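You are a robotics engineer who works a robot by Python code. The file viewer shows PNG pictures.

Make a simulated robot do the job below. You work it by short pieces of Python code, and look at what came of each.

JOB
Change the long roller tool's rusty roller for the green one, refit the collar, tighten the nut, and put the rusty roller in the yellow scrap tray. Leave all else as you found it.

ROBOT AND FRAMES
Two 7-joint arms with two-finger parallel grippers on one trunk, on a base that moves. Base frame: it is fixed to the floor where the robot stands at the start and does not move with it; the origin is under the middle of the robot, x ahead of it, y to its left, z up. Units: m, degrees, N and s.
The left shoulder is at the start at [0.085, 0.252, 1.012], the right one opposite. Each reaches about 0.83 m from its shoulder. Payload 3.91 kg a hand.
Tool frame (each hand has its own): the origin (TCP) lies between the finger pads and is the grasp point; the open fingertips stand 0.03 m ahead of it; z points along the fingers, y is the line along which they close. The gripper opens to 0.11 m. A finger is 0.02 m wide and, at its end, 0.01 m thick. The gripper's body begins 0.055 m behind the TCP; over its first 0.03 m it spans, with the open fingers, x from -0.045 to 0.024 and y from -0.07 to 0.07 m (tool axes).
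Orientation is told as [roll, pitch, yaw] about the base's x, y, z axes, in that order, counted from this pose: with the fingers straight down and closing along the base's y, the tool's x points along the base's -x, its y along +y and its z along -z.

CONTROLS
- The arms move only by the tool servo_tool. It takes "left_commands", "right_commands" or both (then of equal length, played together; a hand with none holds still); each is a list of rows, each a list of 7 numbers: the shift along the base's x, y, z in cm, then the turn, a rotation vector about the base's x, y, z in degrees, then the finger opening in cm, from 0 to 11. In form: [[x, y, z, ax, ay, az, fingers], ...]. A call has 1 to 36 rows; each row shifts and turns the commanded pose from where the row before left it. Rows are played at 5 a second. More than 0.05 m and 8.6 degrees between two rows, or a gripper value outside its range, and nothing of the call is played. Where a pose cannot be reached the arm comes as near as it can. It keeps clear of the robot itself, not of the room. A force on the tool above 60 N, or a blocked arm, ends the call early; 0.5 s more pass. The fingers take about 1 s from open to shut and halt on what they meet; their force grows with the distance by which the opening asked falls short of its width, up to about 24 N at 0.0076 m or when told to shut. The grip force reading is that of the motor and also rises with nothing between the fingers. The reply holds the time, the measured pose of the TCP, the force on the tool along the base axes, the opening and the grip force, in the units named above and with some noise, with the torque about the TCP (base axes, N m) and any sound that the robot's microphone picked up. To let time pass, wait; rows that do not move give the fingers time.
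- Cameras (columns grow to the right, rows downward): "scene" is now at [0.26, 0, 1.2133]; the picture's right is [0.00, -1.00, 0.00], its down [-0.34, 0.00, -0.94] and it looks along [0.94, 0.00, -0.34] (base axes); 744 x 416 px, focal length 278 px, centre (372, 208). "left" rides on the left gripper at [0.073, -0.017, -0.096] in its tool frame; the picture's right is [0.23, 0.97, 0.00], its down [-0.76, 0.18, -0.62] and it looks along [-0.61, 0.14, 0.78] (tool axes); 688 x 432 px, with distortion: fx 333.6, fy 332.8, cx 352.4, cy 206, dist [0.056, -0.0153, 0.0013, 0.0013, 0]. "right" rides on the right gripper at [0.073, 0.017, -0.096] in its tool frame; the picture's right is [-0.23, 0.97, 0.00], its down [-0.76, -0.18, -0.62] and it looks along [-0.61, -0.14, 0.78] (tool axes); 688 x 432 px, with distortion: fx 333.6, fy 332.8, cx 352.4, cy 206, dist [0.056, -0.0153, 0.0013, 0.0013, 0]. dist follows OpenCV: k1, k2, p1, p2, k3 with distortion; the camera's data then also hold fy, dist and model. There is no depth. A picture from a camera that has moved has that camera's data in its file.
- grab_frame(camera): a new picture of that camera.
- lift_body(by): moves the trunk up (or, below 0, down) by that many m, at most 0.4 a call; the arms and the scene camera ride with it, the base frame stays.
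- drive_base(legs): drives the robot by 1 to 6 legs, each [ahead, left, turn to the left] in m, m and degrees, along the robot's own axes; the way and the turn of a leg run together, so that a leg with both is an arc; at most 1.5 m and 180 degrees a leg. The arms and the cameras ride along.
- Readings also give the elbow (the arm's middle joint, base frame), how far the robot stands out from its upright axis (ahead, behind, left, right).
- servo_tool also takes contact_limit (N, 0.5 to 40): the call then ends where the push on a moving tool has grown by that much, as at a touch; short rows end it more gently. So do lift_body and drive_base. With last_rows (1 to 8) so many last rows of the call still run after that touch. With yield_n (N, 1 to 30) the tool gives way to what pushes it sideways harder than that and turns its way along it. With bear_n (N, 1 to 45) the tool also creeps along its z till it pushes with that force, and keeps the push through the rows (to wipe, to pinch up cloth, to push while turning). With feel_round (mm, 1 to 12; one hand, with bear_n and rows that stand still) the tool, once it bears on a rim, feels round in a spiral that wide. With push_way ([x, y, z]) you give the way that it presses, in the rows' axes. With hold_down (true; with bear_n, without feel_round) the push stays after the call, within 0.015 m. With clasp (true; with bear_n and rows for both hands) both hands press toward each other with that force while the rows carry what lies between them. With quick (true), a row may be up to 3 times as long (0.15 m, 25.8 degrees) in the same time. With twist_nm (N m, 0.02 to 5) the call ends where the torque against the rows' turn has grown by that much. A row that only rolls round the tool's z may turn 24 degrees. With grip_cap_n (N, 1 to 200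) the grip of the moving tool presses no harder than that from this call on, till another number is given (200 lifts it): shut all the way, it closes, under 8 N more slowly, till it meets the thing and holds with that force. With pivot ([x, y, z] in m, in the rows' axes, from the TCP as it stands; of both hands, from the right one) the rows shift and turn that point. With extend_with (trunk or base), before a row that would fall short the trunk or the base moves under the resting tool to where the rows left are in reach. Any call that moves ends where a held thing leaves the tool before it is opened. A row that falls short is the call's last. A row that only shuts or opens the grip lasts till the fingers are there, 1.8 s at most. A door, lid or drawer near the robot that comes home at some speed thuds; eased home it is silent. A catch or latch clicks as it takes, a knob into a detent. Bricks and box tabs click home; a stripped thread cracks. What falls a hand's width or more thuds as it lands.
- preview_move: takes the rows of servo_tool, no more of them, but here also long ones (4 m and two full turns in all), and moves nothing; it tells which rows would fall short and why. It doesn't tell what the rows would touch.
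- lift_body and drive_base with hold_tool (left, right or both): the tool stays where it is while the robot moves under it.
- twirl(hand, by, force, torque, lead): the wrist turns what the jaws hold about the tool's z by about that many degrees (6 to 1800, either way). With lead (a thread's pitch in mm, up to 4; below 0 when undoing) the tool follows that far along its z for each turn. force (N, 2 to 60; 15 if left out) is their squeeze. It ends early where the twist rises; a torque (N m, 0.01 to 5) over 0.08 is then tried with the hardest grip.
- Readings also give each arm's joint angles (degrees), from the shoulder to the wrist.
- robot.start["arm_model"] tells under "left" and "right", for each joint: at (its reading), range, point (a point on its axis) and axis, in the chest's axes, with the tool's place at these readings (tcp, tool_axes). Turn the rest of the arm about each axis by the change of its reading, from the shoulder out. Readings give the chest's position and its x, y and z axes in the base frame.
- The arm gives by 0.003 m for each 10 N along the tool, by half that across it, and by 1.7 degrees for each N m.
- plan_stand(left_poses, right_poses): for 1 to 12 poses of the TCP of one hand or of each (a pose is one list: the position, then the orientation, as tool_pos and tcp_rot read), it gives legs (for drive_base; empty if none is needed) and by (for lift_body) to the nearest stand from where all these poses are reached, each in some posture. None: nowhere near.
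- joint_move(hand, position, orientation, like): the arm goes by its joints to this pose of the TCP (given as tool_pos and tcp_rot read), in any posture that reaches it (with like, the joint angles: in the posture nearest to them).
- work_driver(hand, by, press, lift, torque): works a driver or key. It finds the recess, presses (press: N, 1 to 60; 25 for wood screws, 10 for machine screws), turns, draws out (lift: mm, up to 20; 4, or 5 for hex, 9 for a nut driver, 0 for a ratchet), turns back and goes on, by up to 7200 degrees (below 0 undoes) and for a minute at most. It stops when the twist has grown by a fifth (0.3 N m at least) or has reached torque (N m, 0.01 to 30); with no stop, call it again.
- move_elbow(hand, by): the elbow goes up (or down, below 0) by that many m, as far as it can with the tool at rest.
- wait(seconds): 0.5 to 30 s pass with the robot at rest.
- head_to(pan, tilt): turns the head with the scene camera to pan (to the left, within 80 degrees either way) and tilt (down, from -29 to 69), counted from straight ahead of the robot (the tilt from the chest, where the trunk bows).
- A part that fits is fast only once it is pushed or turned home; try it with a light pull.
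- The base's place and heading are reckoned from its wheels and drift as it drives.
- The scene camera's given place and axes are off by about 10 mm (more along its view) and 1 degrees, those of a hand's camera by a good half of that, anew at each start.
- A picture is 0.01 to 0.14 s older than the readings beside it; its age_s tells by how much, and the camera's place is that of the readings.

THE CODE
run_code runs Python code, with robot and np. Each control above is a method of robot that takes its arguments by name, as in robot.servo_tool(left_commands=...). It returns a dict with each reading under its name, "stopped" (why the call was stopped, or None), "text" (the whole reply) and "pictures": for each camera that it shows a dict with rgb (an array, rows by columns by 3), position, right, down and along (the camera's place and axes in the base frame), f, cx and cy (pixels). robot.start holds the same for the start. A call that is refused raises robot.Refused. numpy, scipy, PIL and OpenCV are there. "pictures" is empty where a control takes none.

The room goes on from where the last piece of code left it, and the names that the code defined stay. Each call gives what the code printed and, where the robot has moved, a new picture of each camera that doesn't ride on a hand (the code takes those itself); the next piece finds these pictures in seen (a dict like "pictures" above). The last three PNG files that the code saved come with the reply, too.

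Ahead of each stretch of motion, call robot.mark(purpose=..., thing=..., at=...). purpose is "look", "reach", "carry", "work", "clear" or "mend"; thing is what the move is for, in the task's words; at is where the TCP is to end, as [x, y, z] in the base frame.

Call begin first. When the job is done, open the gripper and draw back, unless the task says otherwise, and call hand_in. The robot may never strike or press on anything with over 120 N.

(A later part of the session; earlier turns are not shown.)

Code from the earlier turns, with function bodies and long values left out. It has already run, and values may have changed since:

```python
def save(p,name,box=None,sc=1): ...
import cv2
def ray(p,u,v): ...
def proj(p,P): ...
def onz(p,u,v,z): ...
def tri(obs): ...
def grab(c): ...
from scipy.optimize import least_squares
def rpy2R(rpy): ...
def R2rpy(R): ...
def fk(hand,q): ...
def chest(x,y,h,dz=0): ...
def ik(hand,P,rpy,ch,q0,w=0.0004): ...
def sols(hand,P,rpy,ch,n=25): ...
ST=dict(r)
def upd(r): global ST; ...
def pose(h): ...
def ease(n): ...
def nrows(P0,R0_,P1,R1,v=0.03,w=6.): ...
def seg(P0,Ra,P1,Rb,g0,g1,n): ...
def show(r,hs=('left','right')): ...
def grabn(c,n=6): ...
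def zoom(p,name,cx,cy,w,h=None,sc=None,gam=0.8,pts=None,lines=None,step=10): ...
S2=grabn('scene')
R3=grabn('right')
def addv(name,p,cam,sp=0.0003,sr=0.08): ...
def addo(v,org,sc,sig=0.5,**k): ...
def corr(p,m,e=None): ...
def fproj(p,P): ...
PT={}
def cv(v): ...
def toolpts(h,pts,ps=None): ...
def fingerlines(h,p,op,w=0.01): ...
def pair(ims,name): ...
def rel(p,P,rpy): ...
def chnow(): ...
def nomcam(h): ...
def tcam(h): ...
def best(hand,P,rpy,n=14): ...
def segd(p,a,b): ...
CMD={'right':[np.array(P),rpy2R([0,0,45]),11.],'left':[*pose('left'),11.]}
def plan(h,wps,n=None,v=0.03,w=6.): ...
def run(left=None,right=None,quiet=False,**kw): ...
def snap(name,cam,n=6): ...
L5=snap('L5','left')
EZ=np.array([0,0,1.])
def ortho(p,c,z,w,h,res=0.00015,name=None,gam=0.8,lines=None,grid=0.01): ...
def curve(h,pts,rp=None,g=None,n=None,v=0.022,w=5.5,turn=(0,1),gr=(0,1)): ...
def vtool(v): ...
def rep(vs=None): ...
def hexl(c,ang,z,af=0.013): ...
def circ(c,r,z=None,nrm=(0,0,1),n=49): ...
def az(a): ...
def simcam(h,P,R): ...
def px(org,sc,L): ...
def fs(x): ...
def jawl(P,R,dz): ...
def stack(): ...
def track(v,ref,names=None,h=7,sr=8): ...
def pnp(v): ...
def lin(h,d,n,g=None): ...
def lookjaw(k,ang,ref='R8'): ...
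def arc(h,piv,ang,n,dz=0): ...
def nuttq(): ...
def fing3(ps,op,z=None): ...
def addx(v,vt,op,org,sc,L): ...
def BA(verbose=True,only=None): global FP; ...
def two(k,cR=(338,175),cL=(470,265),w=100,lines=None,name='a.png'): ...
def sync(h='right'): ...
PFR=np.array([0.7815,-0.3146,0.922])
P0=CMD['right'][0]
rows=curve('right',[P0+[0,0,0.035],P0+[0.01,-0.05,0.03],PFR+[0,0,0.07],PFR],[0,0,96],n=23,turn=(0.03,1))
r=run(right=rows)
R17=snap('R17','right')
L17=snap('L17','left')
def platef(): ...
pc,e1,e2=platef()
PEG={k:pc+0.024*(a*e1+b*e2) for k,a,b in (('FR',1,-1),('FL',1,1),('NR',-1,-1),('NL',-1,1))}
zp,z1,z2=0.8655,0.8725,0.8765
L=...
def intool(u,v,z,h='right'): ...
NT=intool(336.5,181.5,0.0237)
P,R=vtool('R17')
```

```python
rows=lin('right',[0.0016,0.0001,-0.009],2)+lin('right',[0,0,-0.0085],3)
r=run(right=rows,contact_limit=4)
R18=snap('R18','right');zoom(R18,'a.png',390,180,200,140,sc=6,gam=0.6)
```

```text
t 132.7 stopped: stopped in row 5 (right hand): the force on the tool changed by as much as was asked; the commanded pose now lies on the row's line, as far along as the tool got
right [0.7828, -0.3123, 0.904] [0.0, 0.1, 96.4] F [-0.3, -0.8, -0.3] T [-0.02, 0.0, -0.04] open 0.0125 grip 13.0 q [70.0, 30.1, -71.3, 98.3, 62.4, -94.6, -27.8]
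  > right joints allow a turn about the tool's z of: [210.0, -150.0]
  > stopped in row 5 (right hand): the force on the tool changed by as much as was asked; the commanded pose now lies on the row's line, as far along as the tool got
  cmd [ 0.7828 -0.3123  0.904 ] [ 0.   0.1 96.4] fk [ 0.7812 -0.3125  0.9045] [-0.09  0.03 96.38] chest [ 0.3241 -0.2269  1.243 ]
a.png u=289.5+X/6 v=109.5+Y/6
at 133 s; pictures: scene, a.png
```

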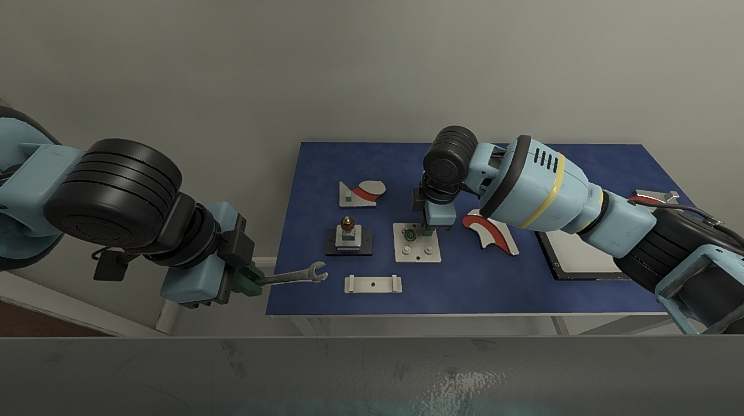

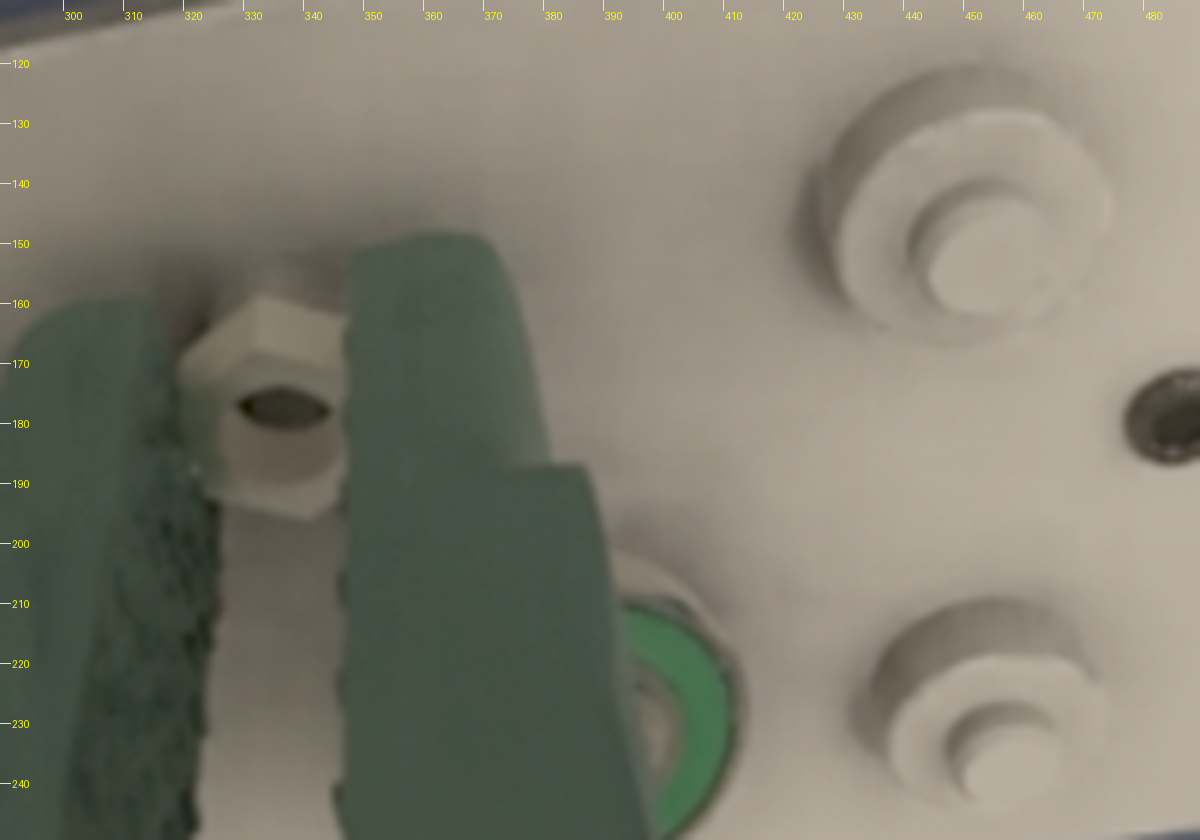

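```python
sync();CMD['right'][1]=rpy2R([0,0,96.1]);CMD['right'][2]=0.82
addo('R18',(289.5,109.5),6,pegNR=(991,258),pegNL=(1013,769));pnp('R18');rep(['R18']);NUTPOSE=vtool('R18')
robot.mark(purpose="clear",thing="the nut",at=(CMD['right'][0]+[0,0,0.02]).tolist())
r=run(right=[[0,0,0,0,0,0,2.2]])
R19=snap('R19','right');zoom(R19,'b.png',390,180,200,140,sc=6,gam=0.6)
CG=np.array([0.7393,-0.1493,0.9712])
robot.mark(purpose="reach",thing="the collar",at=CG.tolist())
P0=CMD['right'][0]
rows=curve('right',[P0+[0,0,0.10],P0+[-0.01,0.04,0.115],CG+[0,0,0.055],CG+[0,0,0.05],CG],[0,0,96],2.8,n=16,gr=(0.1,0.5));print(curve.Q[-7:])
r=run(right=rows)
two(20)
```

```text
now [ 0.782  -0.3124  0.9042] fk [ 0.7812 -0.3125  0.9045]
R18 pnp [ 0.4 -0.2 -0.5] [-0.06 -0.04 -0.04] res 0.4
R18 [ 0.7822 -0.3128  0.9038] [-0.1   0.14 96.33] ('read', [0.6, 0.5, 0.2]) ('fk', [-1.0, 0.4, 0.7]) ('cmd', [0.6, 0.5, 0.2])
t 133.3 stopped: None
right [0.7827, -0.3139, 0.9049] [0.0, 0.1, 95.8] F [-0.5, -0.1, 0.8] T [0.03, -0.01, -0.01] open 0.0214 grip 0.0 q [69.9, 30.2, -71.2, 98.3, 62.4, -94.7, -27.4]
  > left_mean force: [0.06, 0.02, -0.73]
  > right_mean force: [-0.42, 0.3, -0.39]
  > right joints allow a turn about the tool's z of: [210.0, -150.0]
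  cmd [ 0.782  -0.3124  0.9042] [ 0.   0.  96.1] fk [ 0.7812 -0.3137  0.9042] [ 0.01  0.09 95.85] chest [ 0.3241 -0.227   1.243 ]
b.png u=289.5+X/6 v=109.5+Y/6
[[ 0.755  -0.2089  1.0154]
 [ 0.75   -0.1899  1.016 ]
 [ 0.7454 -0.1722  1.0137]
 [ 0.7415 -0.1576  1.0065]
 [ 0.7397 -0.1507  0.9936]
 [ 0.7393 -0.1494  0.9811]
 [ 0.7393 -0.1493  0.9712]]
t 136.8 stopped: None
right [0.7396, -0.1508, 0.9695] [-0.1, 0.0, 95.8] F [0.4, 0.1, 0.7] T [0.02, 0.02, 0.0] open 0.0276 grip 0.2 q [83.4, 7.3, -79.9, 89.6, 70.5, -97.0, -10.2]
  > right joints allow a turn about the tool's z of: [190.0, -160.0]
  cmd [ 0.7393 -0.1493  0.9712] [ 0.  0. 96.] fk [ 0.7394 -0.151   0.9708] [-0.16  0.03 95.77] chest [ 0.3242 -0.2269  1.2429]
R org (287.5, 124.5) L org (319.5, 214.5) sc 7
at 137 s; pictures: scene, b.png, a.png
```

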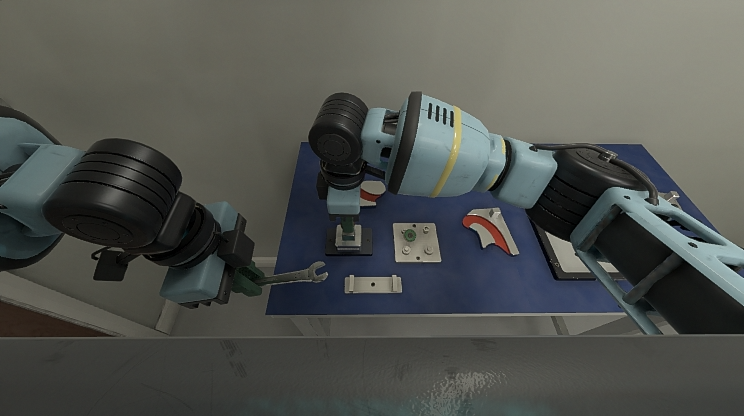

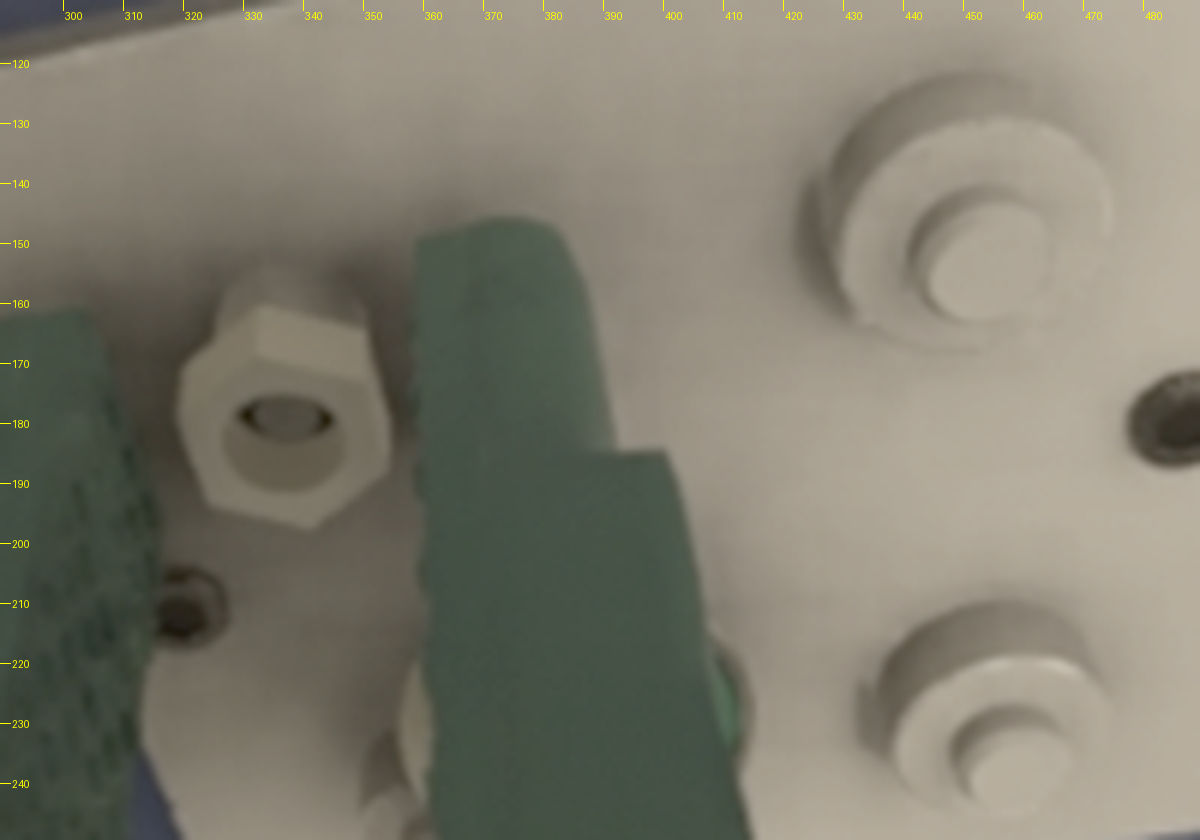

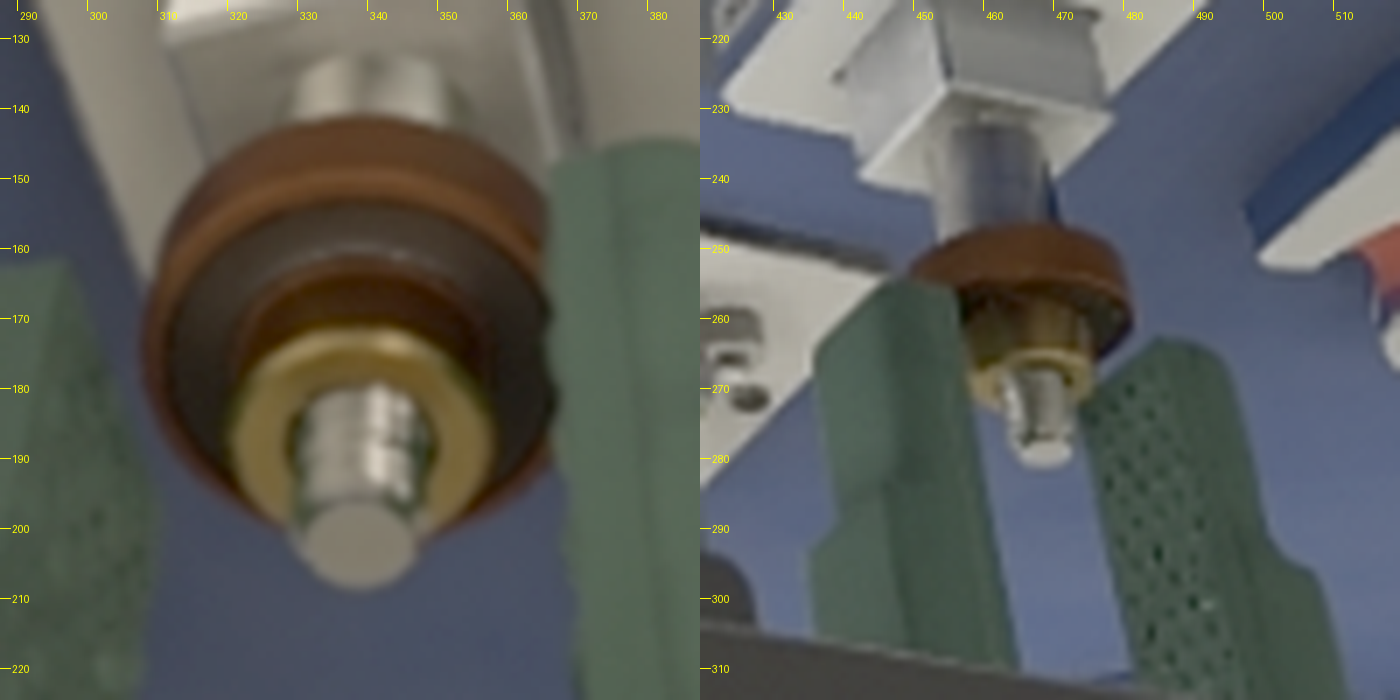

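```python
c=intool(339.1,187.3,0.0230);print(c);d=CMD['right'][1]@[c[0],c[1],0]+[0,0,0.0004]
r=run(right=lin('right',d,1,2.3)+[[0,0,0,0,0,0,1.9],[0,0,0,0,0,0,1.15]])
two(21)
```

```text
[-0.0026  0.0006  0.023 ]
t 137.6 stopped: None
right [0.7384, -0.1483, 0.9719] [-0.1, 0.1, 95.8] F [0.8, 0.1, -0.2] T [-0.04, -0.02, -0.01] open 0.015 grip 8.4 q [83.4, 6.8, -79.9, 89.4, 70.5, -97.1, -10.0]
  > left_mean force: [-0.04, 0.16, -0.54]
  > right_mean force: [0.02, 0.09, 0.19]
  > right joints allow a turn about the tool's z of: [190.0, -160.0]
  cmd [ 0.7385 -0.1467  0.9716] [ 0.  0. 96.] fk [ 0.7375 -0.148   0.9712] [-0.1   0.02 95.85] chest [ 0.3242 -0.227   1.2429]
R org (287.5, 124.5) L org (319.5, 214.5) sc 7
at 138 s; pictures: scene, a.png
```

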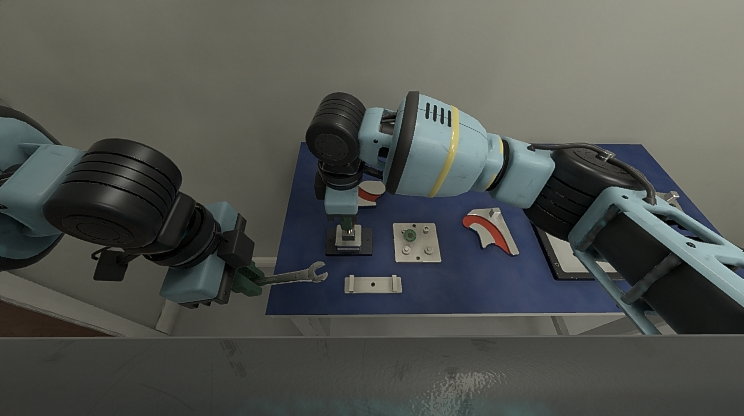

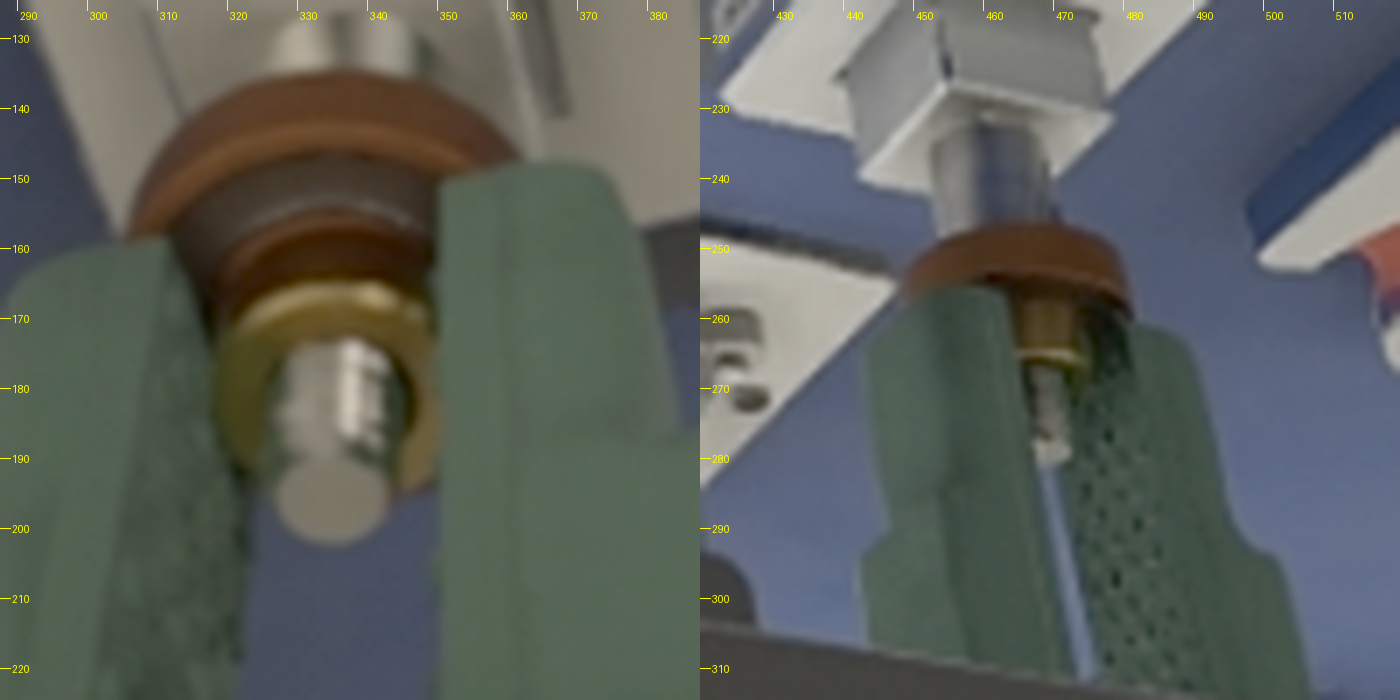

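```python
COLPICK=(ST['right_tool_pos'],CMD['right'][0].copy())
CP=np.array([0.757,-0.2265,0.900])
robot.mark(purpose="carry",thing="the collar, to set it aside",at=[0.757,-0.228,0.892])
CMD['right'][2]=1.1
r=run(right=lin('right',[0,0,0.004],1)+lin('right',[0,0,0.018],2),contact_limit=6)
two(22)
if not r['stopped']:
    P0=CMD['right'][0]
    rows=curve('right',[P0+[0,0,0.02],[CP[0],CP[1]+0.02,1.02],[CP[0],CP[1],1.0],CP],n=11);print(curve.Q)
    r=run(right=rows)
    R23=snap('R23','right');save(R23,'r.png',sc=2)
```

```text
t 138.9 stopped: None
right [0.7402, -0.15, 0.9929] [-0.1, 0.1, 95.8] F [-0.4, 0.6, 0.0] T [-0.03, -0.01, -0.02] open 0.0149 grip 9.6 q [85.1, 6.8, -78.3, 90.1, 72.2, -99.2, -9.5]
  > right joints allow a turn about the tool's z of: [190.0, -160.0]
  cmd [ 0.7385 -0.1467  0.9936] [ 0.  0. 96.] fk [ 0.7388 -0.1489  0.9932] [-0.1   0.09 95.74] chest [ 0.3241 -0.2269  1.2429]
R org (287.5, 124.5) L org (319.5, 214.5) sc 7
[[ 0.7385 -0.1467  0.9936]
 [ 0.7398 -0.1511  1.0018]
 [ 0.7431 -0.1626  1.0073]
 [ 0.7472 -0.1779  1.0087]
 [ 0.7513 -0.1945  1.004 ]
 [ 0.7544 -0.2086  0.992 ]
 [ 0.756  -0.2176  0.9749]
 [ 0.7567 -0.2225  0.9566]
 [ 0.7569 -0.2249  0.9389]
 [ 0.757  -0.226   0.923 ]
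 [ 0.757  -0.2264  0.9098]
 [ 0.757  -0.2265  0.9   ]]
t 141.5 stopped: None
right [0.7574, -0.2278, 0.8999] [-0.1, 0.1, 95.9] F [0.3, -0.6, 0.5] T [0.0, 0.02, 0.01] open 0.0149 grip 9.5 q [77.1, 19.2, -82.5, 93.9, 65.7, -90.3, -16.6]
  > right joints allow a turn about the tool's z of: [210.0, -160.0]
  cmd [ 0.757  -0.2265  0.9   ] [ 0.  0. 96.] fk [ 0.7564 -0.228   0.9004] [-0.09  0.09 95.83] chest [ 0.3244 -0.2269  1.2426]
at 141 s; pictures: scene, a.png, r.png
```

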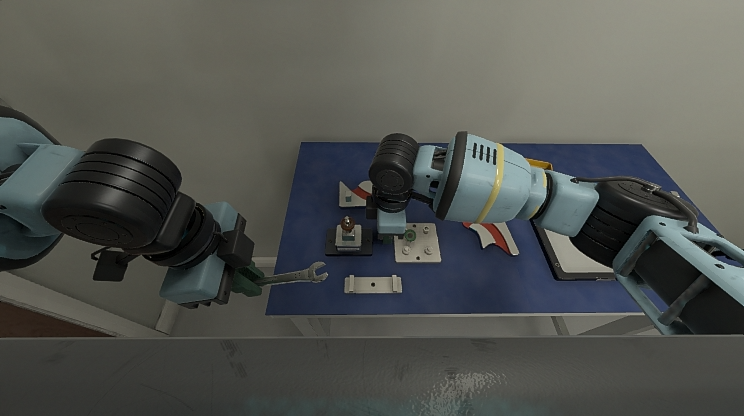

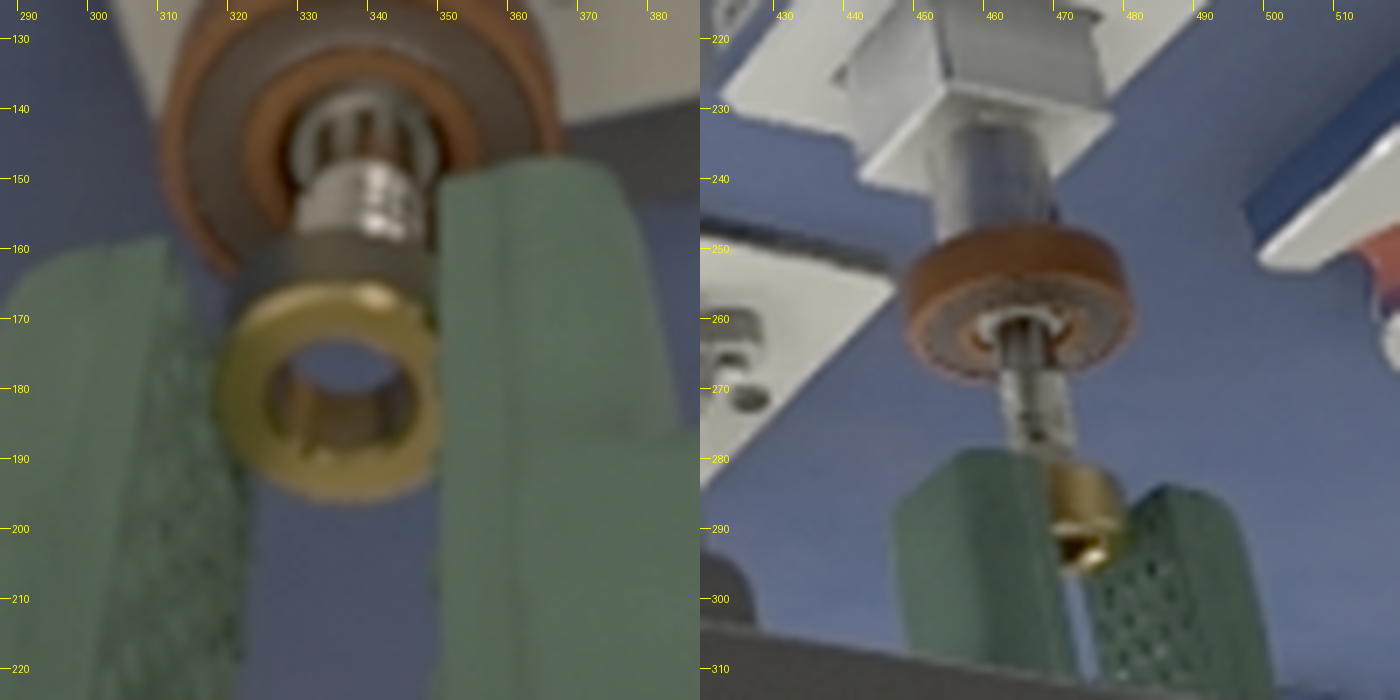

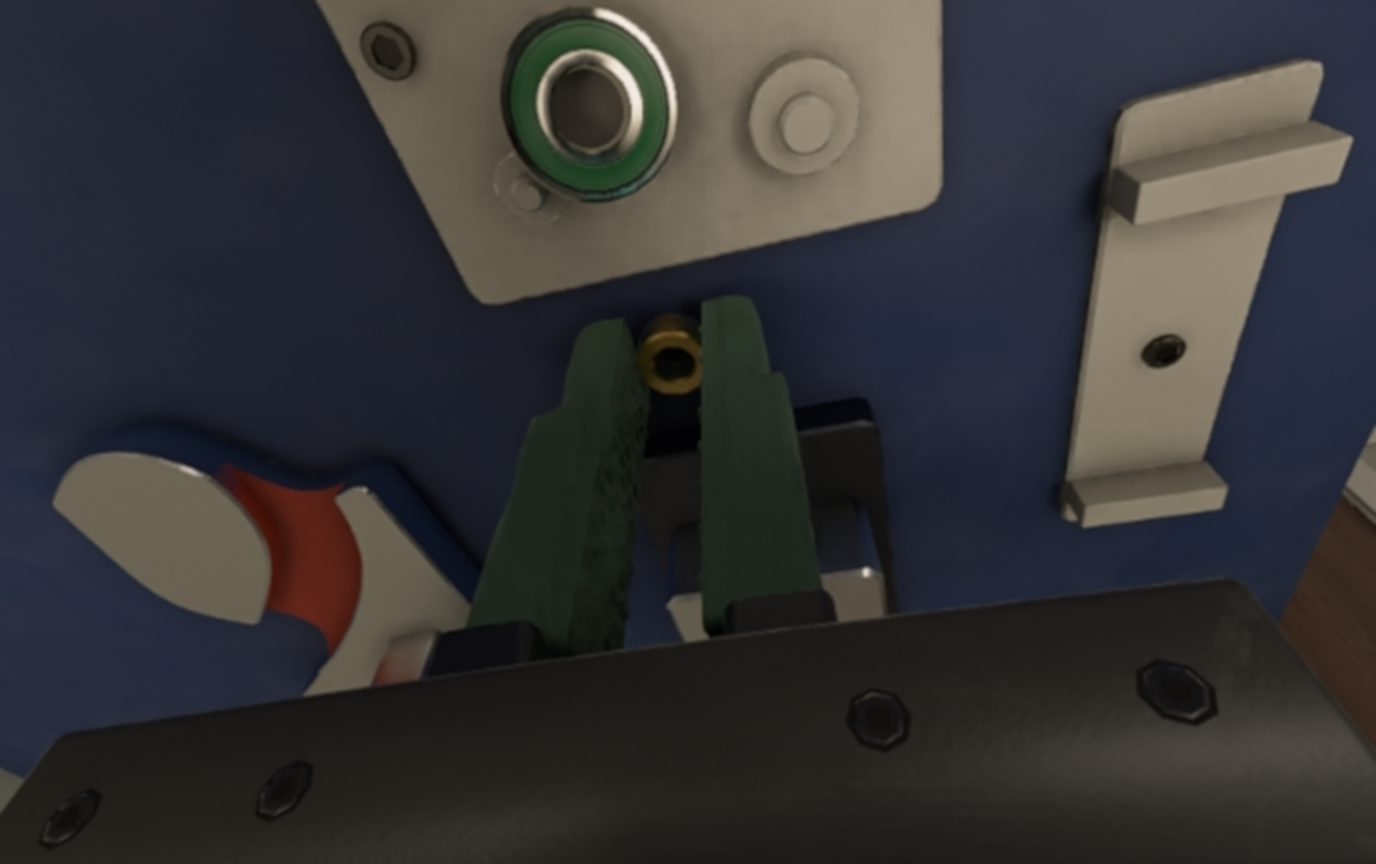

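```python
r=run(right=lin('right',[0,0,-0.004],1)+lin('right',[0,0,-0.008],5),contact_limit=3)
sync();CMD['right'][1]=rpy2R([0,0,96]);CMD['right'][2]=1.1
R24=snap('R24','right');zoom(R24,'a.png',320,110,300,220,sc=5,gam=0.7);zoom(R23,'b.png',310,60,280,120,sc=5,gam=0.7)
```

```text
t 143.2 stopped: stopped in row 6 (right hand): the force on the tool changed by as much as was asked; the commanded pose now lies on the row's line, as far along as the tool got
right [0.7591, -0.2275, 0.8914] [-0.1, 0.0, 95.8] F [-0.5, 0.3, 0.7] T [-0.03, 0.03, 0.01] open 0.0149 grip 9.2 q [76.4, 18.9, -82.9, 93.0, 64.9, -89.4, -17.0]
  > right joints allow a turn about the tool's z of: [210.0, -160.0]
  > stopped in row 6 (right hand): the force on the tool changed by as much as was asked; the commanded pose now lies on the row's line, as far along as the tool got
  cmd [ 0.7591 -0.2275  0.8914] [-0.1  0.  95.8] fk [ 0.7569 -0.2269  0.8917] [-0.18  0.03 95.85] chest [ 0.3244 -0.2269  1.2426]
  now [ 0.758  -0.2272  0.8915] fk [ 0.7569 -0.2269  0.8917]
a.png u=169.5+X/5 v=-0.5+Y/5
b.png u=169.5+X/5 v=-0.5+Y/5
at 143 s; pictures: scene, a.png, b.png
```

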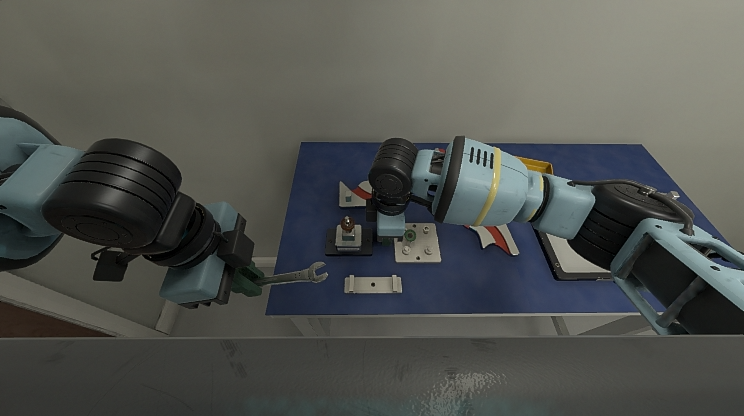

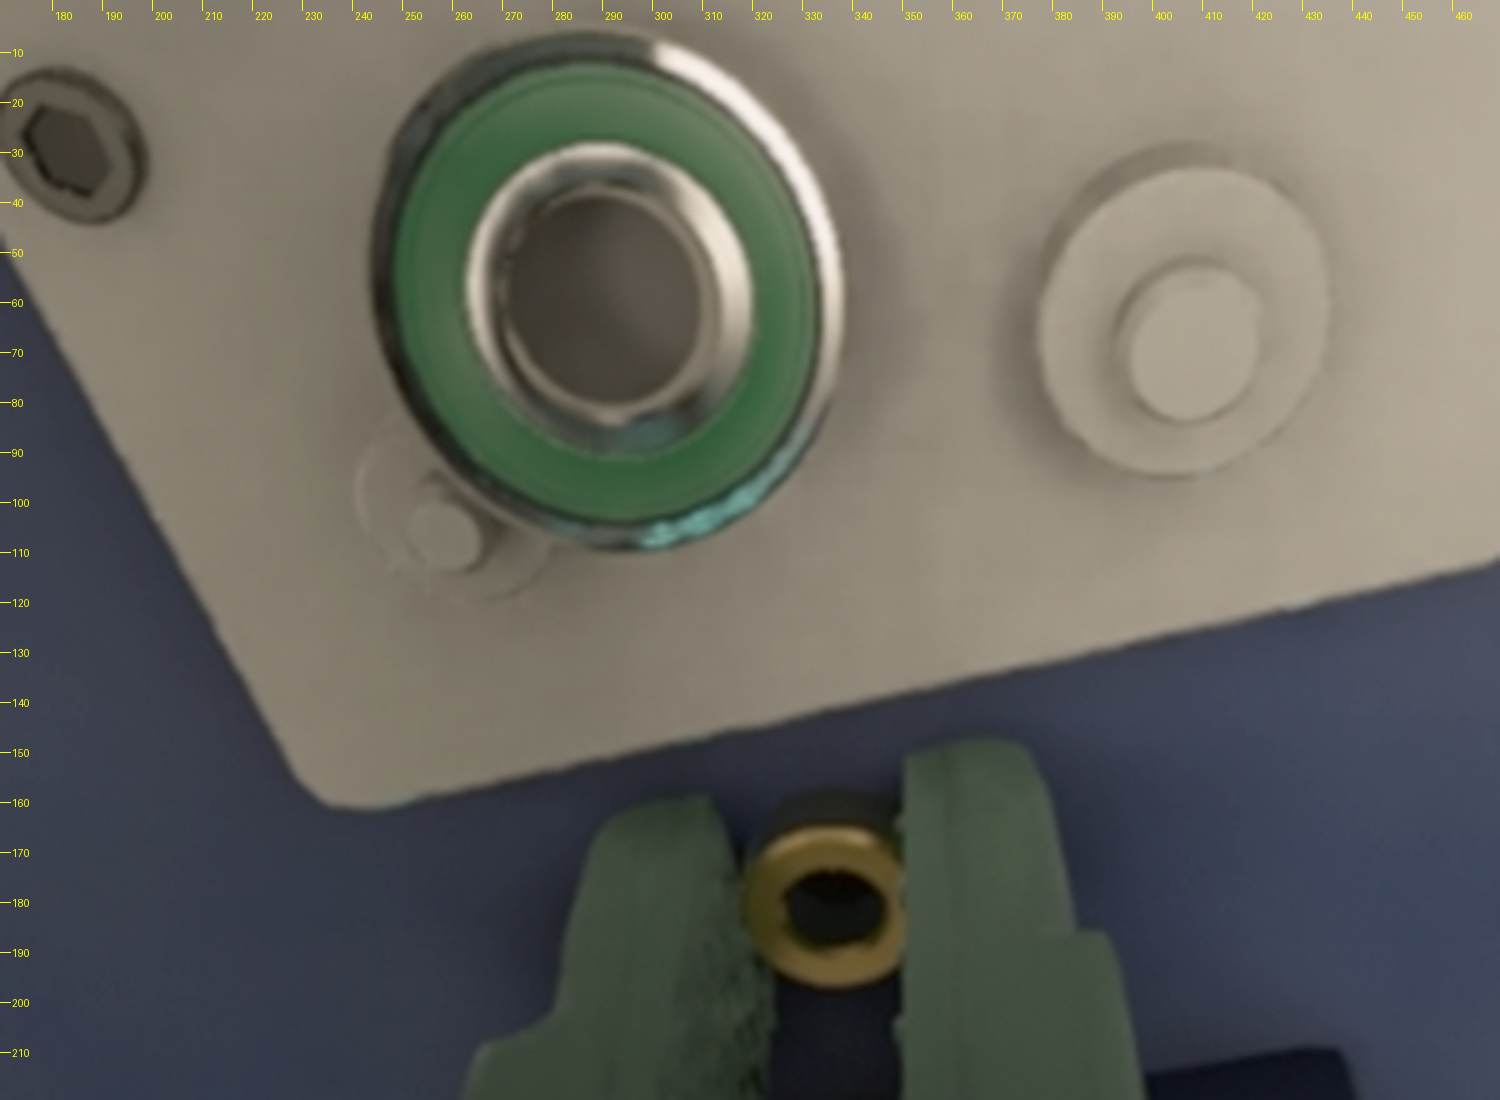

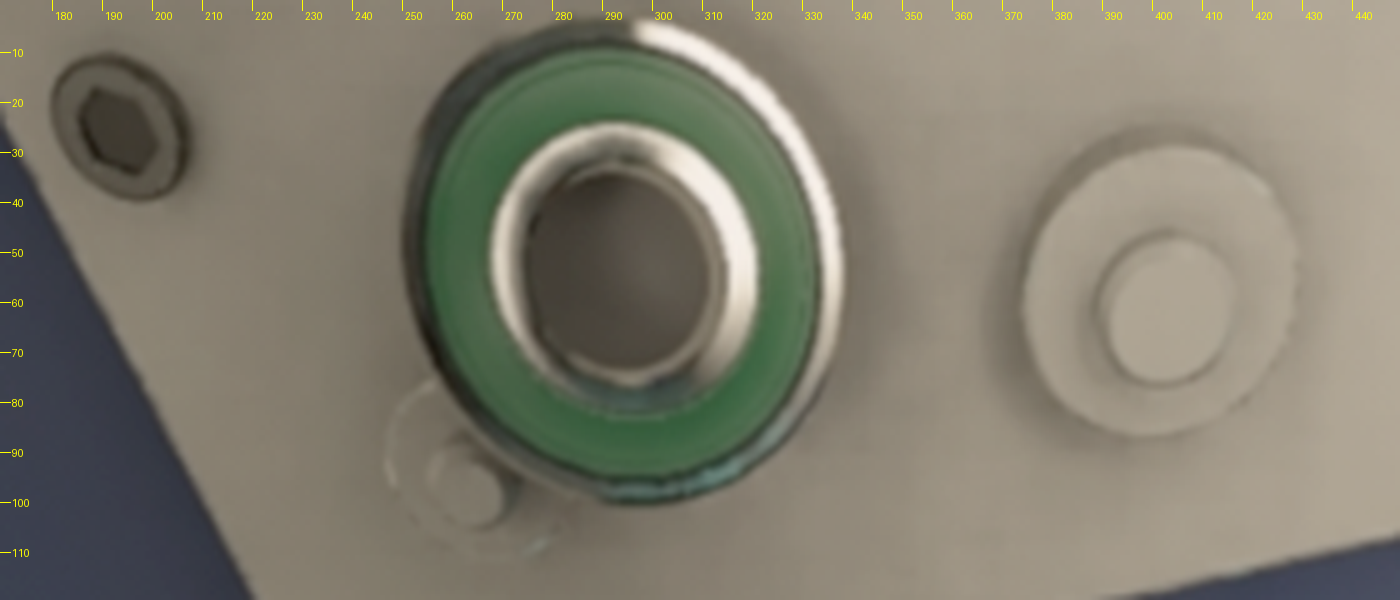

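```python
addo('R24',(169.5,-.5),5,scF=(68,150),pegNL=(1195,352),pegFL=(446,537),green=(609,304))
addo('R23',(169.5,-.5),5,scF=(118,130),pegNL=(1170,318),pegFL=(472,494),green=(625,273))
addo('R23',(-.5,-.5),2,sig=0.7,scW=(1164,351),bRF=(1141,185),bRF2=(1134,225),bRN=(1353,139),bRN2=(1340,180),bLF2=(1085,505),bLF=(1082,527),bLN2=(1227,487),bLN=(1222,508))
BA(only=('sc','peg','green','n13c'));rep(['R13','R17','R18','R23','R24'])
COLPOSE=vtool('R24');NUTPOSE=vtool('R18')
def greenedge(p,c,rad):
    a=cv2.GaussianBlur(p['rgb'].astype(np.float32),(0,0),0.5);g=(a[...,1]-(a[...,0]+a[...,2])/2)/(a.sum(2)/3+5);pts=[]
    for t in np.linspace(0,2*np.pi,48,endpoint=False):
        rr_=np.linspace(0.35*rad,1.5*rad,120);u=(c[0]+rr_*np.cos(t)).astype(np.float32);v=(c[1]+rr_*np.sin(t)).astype(np.float32)
        pr=cv2.remap(g,u[None],v[None],cv2.INTER_LINEAR)[0];k=pr.argmax()
        if pr[k]<0.2: continue
        j=k+np.argmax(pr[k:]<(pr[k]+0.05)/2);pts.append((u[j],v[j]))
    return np.array(pts)
GE={}
for v in ('R24','R23','R5','R3','L5','S2'):
    p=cv(v);c=fproj(p,PT['green'])[0];rad=0.012*p['f']/((PT['green']-p['position'])@p['along']);GE[v]=(p,np.array([ray(p,*map(float,q))[1] for q in greenedge(p,c,rad)]),rad)
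def fg(x):
    n=np.array([x[3],x[4],1.]);n/=np.linalg.norm(n);res=[]
    for v,(p,D,rad) in GE.items():
        t=((x[:3]-p['position'])@n)/(D@n);X=p['position']+D*t[:,None];e=(np.linalg.norm(X-x[:3],axis=1)-x[5])*rad/0.012;res+=list(e-0.7*e.mean())
    return np.array(res)
o=least_squares(fg,[*PT['green'],-0.25,-0.25,0.012],x_scale=[.001,.001,.001,.05,.05,.001],loss='soft_l1',f_scale=0.5)
GC=o.x[:3].copy();GN=np.array([o.x[3],o.x[4],1]);GN/=np.linalg.norm(GN);print(GC,GN,'r',o.x[5],'tilt',np.degrees(np.arccos(GN[2])),'az',np.degrees(np.arctan2(GN[1],GN[0])),np.sqrt((o.fun**2).mean()))
L=[circ(GC,o.x[5],nrm=GN),circ(GC,0.014,nrm=GN),circ(GC-0.008*GN,0.014,nrm=GN)]
pair([zoom(cv(v),None,*fproj(cv(v),GC)[0],w,w,sc=int(480/w),lines=[fproj(cv(v),l) for l in L]) for v,w in (('R24',120),('L5',48),('S2',40))],'a.png')
tr=[tri([(cv('S2'),*a),(cv('R3'),*b)]) for a,b in (((572,94.5),(153,226)),((653,106.5),(28,181)),((673.5,143.5),(31,109)),((580,127.5),(191,176)))];print(tr)
zoom(R3,'b.png',115,170,210,160,sc=5);zoom(S2,'c.png',620,122,130,80,sc=8)
```

```text
scene [3.26 0.41 9.1 ] [ 0.14  1.22 -0.4 ] +- [2.63 2.73 1.85] [0.31 0.29 0.21]
left [ 4.54 -2.07 -4.93] [ 0.2  -0.23 -0.09] +- [0.43 0.74 0.81] [0.17 0.14 0.11]
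right [ 4.98 -7.44  3.99] [-0.51  0.58 -0.08] +- [0.37 0.71 0.81] [0.15 0.13 0.1 ]
finger [0.0094 0.0288] [0.0001 0.001 ] [0.7 1.5 0.4 0.8 0.6 0.5 1.  0.6 1.3 1.2 1.1 0.9 0.1 0.6 1.3 1.  0.5 0.7 2.  1.2 1.3] cross [[-0.0, 0.0], [-0.8, 0.5], [-0.5, 1.2], [0.2, -0.1]]
scF [ 0.7951 -0.2874  0.8667] [0.4 0.4 1.2]
scN [ 0.7162 -0.2966  0.8665] [0.3 0.4 1.1]
pegNL [ 0.7291 -0.271   0.8768] [0.3 0.4 1.1]
pegNR [ 0.7346 -0.3187  0.8769] [0.3 0.4 1.2]
green [ 0.7628 -0.278   0.8776] [0.3 0.4 1.2]
pegFR [ 0.7816 -0.3141  0.8797] [2.2 2.4 6.8]
scW [ 0.6511 -0.2093  0.8639] [0.5 0.6 1.2]
n13c [ 0.7393 -0.1491  0.9541] [0.4 0.4 1.1]
pegFL [ 0.7766 -0.2652  0.8765] [2.8 3.2 8.9]
L5 rms 0.35 {'shLN': 1.5}
R13 [ 0.7397 -0.1496  0.9917] [ 0.24  0.24 95.91] ('read', [-0.1, 0.3, -0.4]) ('fk', [0.1, -0.0, 0.2]) ('cmd', [-0.2, 0.0, 0.3])
R17 [ 0.7805 -0.3135  0.921 ] [ 0.12  0.02 96.1 ] ('read', [0.8, -0.3, 0.1]) ('fk', [-1.4, 0.5, 0.3]) ('cmd', [1.0, -1.1, 1.0])
R18 [ 0.7822 -0.3126  0.9041] [-0.11  0.11 96.34] ('read', [0.6, 0.3, -0.1]) ('fk', [-1.0, 0.1, 0.4]) ('cmd', [0.6, 0.3, -0.1])
R23 [ 0.7573 -0.2283  0.9006] [ 0.04 -0.   95.85] ('read', [0.1, 0.5, -0.7]) ('fk', [-0.9, 0.3, -0.2]) ('cmd', [-0.3, 1.8, -0.6])
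R24 [ 0.7576 -0.2277  0.8916] [-0.13  0.16 95.79] ('read', [1.5, 0.2, -0.2]) ('fk', [-0.7, 0.7, 0.1]) ('cmd', [0.4, 0.4, -0.1])
[ 0.7629 -0.2778  0.8777] [-0.2766 -0.1881  0.9424] r 0.012013998740309869 tilt 19.54362628188697 az -145.7759803505899 0.44270372550742226
[(array([ 1.0643, -0.5332,  0.8623]), [0.0036, 0.0036]), (array([ 1.0254, -0.6457,  0.8767]), [0.0004, 0.0004]), (array([ 0.9374, -0.6358,  0.8725]), [0.0018, 0.0018]), (array([ 0.952 , -0.4988,  0.8778]), [0.0019, 0.0019])]
b.png u=9.5+X/5 v=89.5+Y/5
c.png u=554.5+X/8 v=81.5+Y/8
at 143 s; pictures: a.png, b.png, c.png
```

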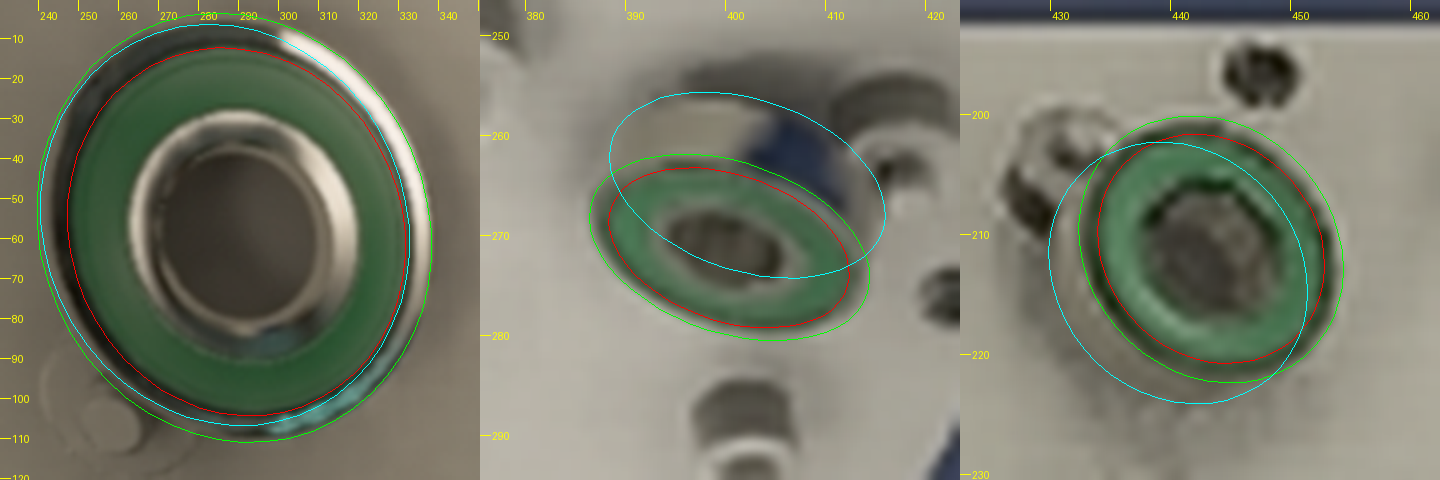

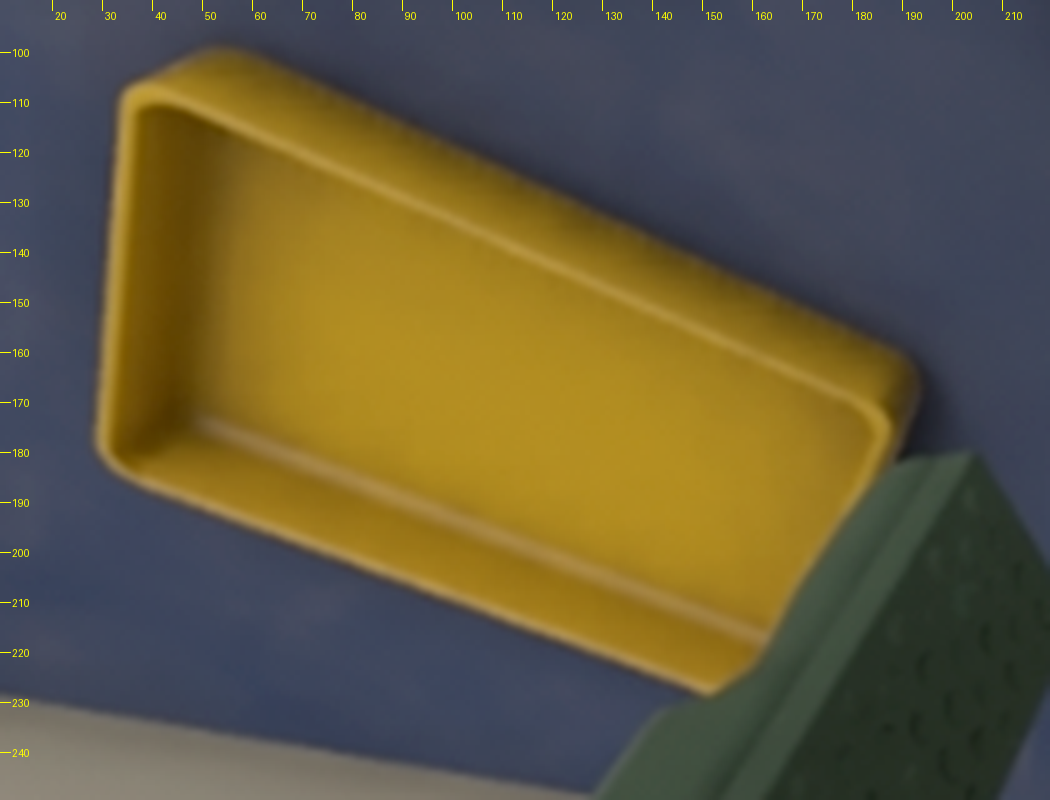

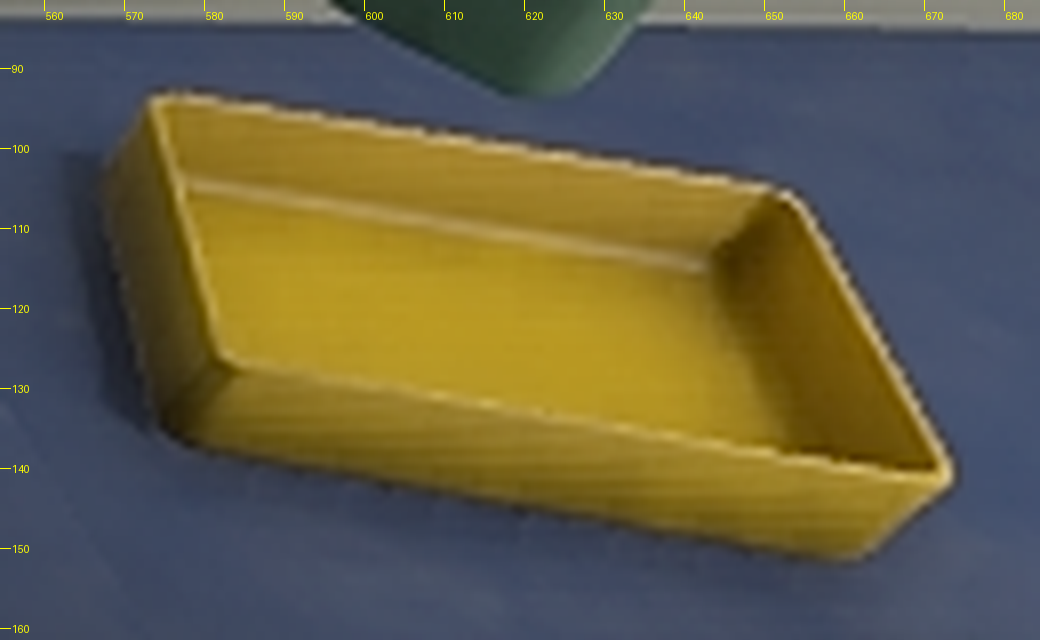

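```python
tr=[tri([(cv('S2'),*px((554.5,81.5),8,[a])[0]),(cv('R3'),*px((9.5,89.5),5,[b])[0])]) for a,b in (((160,99),(715,694)),((790,197),(108,458)),((945,474),(135,93)),((225,360),(880,413)))];print(tr)
TRAY=np.mean([t[0] for t in tr],0);print(TRAY)
robot.mark(purpose="clear",thing="the collar",at=(CMD['right'][0]+[0,0,0.03]).tolist())
r=run(right=[[0,0,0,0,0,0,2.6]])
R25=snap('R25','right');zoom(R25,'b.png',338,175,100,100,sc=6,gam=0.6)
RG=np.array([0.7392,-0.1488,0.963])
robot.mark(purpose="reach",thing="the rusty roller",at=RG.tolist())
P0=CMD['right'][0]
rows=curve('right',[P0+[0,0,0.11],P0+[0,0.005,0.135],RG+[0,0,0.06],RG+[0,0,0.05],RG],[0,0,96],4.0,n=14,gr=(0.1,0.5));print(curve.Q[-9:])
r=run(right=rows)
two(26)
```

```text
[(array([ 1.0598, -0.5321,  0.868 ]), [0.0018, 0.0018]), (array([ 1.0196, -0.6398,  0.8809]), [0.0002, 0.0002]), (array([ 0.9297, -0.6244,  0.8814]), [0.0001, 0.0001]), (array([ 0.9513, -0.5033,  0.8782]), [0.0004, 0.0004])]
[ 0.9901 -0.5749  0.8771]
t 143.7 stopped: None
right [0.7592, -0.2275, 0.8914] [-0.1, 0.0, 95.8] F [0.6, 0.3, 0.4] T [-0.02, 0.05, -0.01] open 0.0258 grip 0.0 q [76.4, 18.9, -82.9, 93.0, 64.9, -89.4, -17.0]
  > left_mean force: [-0.06, 0.19, -0.53]
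  > right_mean force: [0.21, 0.26, 0.18]
  > right joints allow a turn about the tool's z of: [210.0, -160.0]
  cmd [ 0.758  -0.2272  0.8915] [ 0.  0. 96.] fk [ 0.7569 -0.2269  0.8917] [-0.19  0.03 95.85] chest [ 0.3244 -0.2269  1.2426]
b.png u=287.5+X/6 v=124.5+Y/6
[[ 0.7564 -0.2194  0.9795]
 [ 0.7545 -0.2111  0.9966]
 [ 0.7512 -0.1972  1.0092]
 [ 0.747  -0.1798  1.014 ]
 [ 0.7428 -0.1631  1.0103]
 [ 0.7402 -0.1527  0.9984]
 [ 0.7394 -0.1494  0.9844]
 [ 0.7392 -0.1488  0.9723]
 [ 0.7392 -0.1488  0.963 ]]
t 147.0 stopped: None
right [0.7402, -0.1494, 0.963] [-0.4, 0.0, 95.7] F [0.4, 0.5, 0.1] T [0.03, -0.02, 0.01] open 0.0394 grip 0.1 q [82.7, 7.1, -80.3, 89.3, 69.6, -96.4, -10.2]
  > right joints allow a turn about the tool's z of: [190.0, -160.0]
  cmd [ 0.7392 -0.1488  0.963 ] [ 0.  0. 96.] fk [ 0.7385 -0.1497  0.9623] [-0.25  0.01 95.71] chest [ 0.3245 -0.2269  1.2425]
R org (287.5, 124.5) L org (319.5, 214.5) sc 7
at 147 s; pictures: scene, b.png, a.png
```

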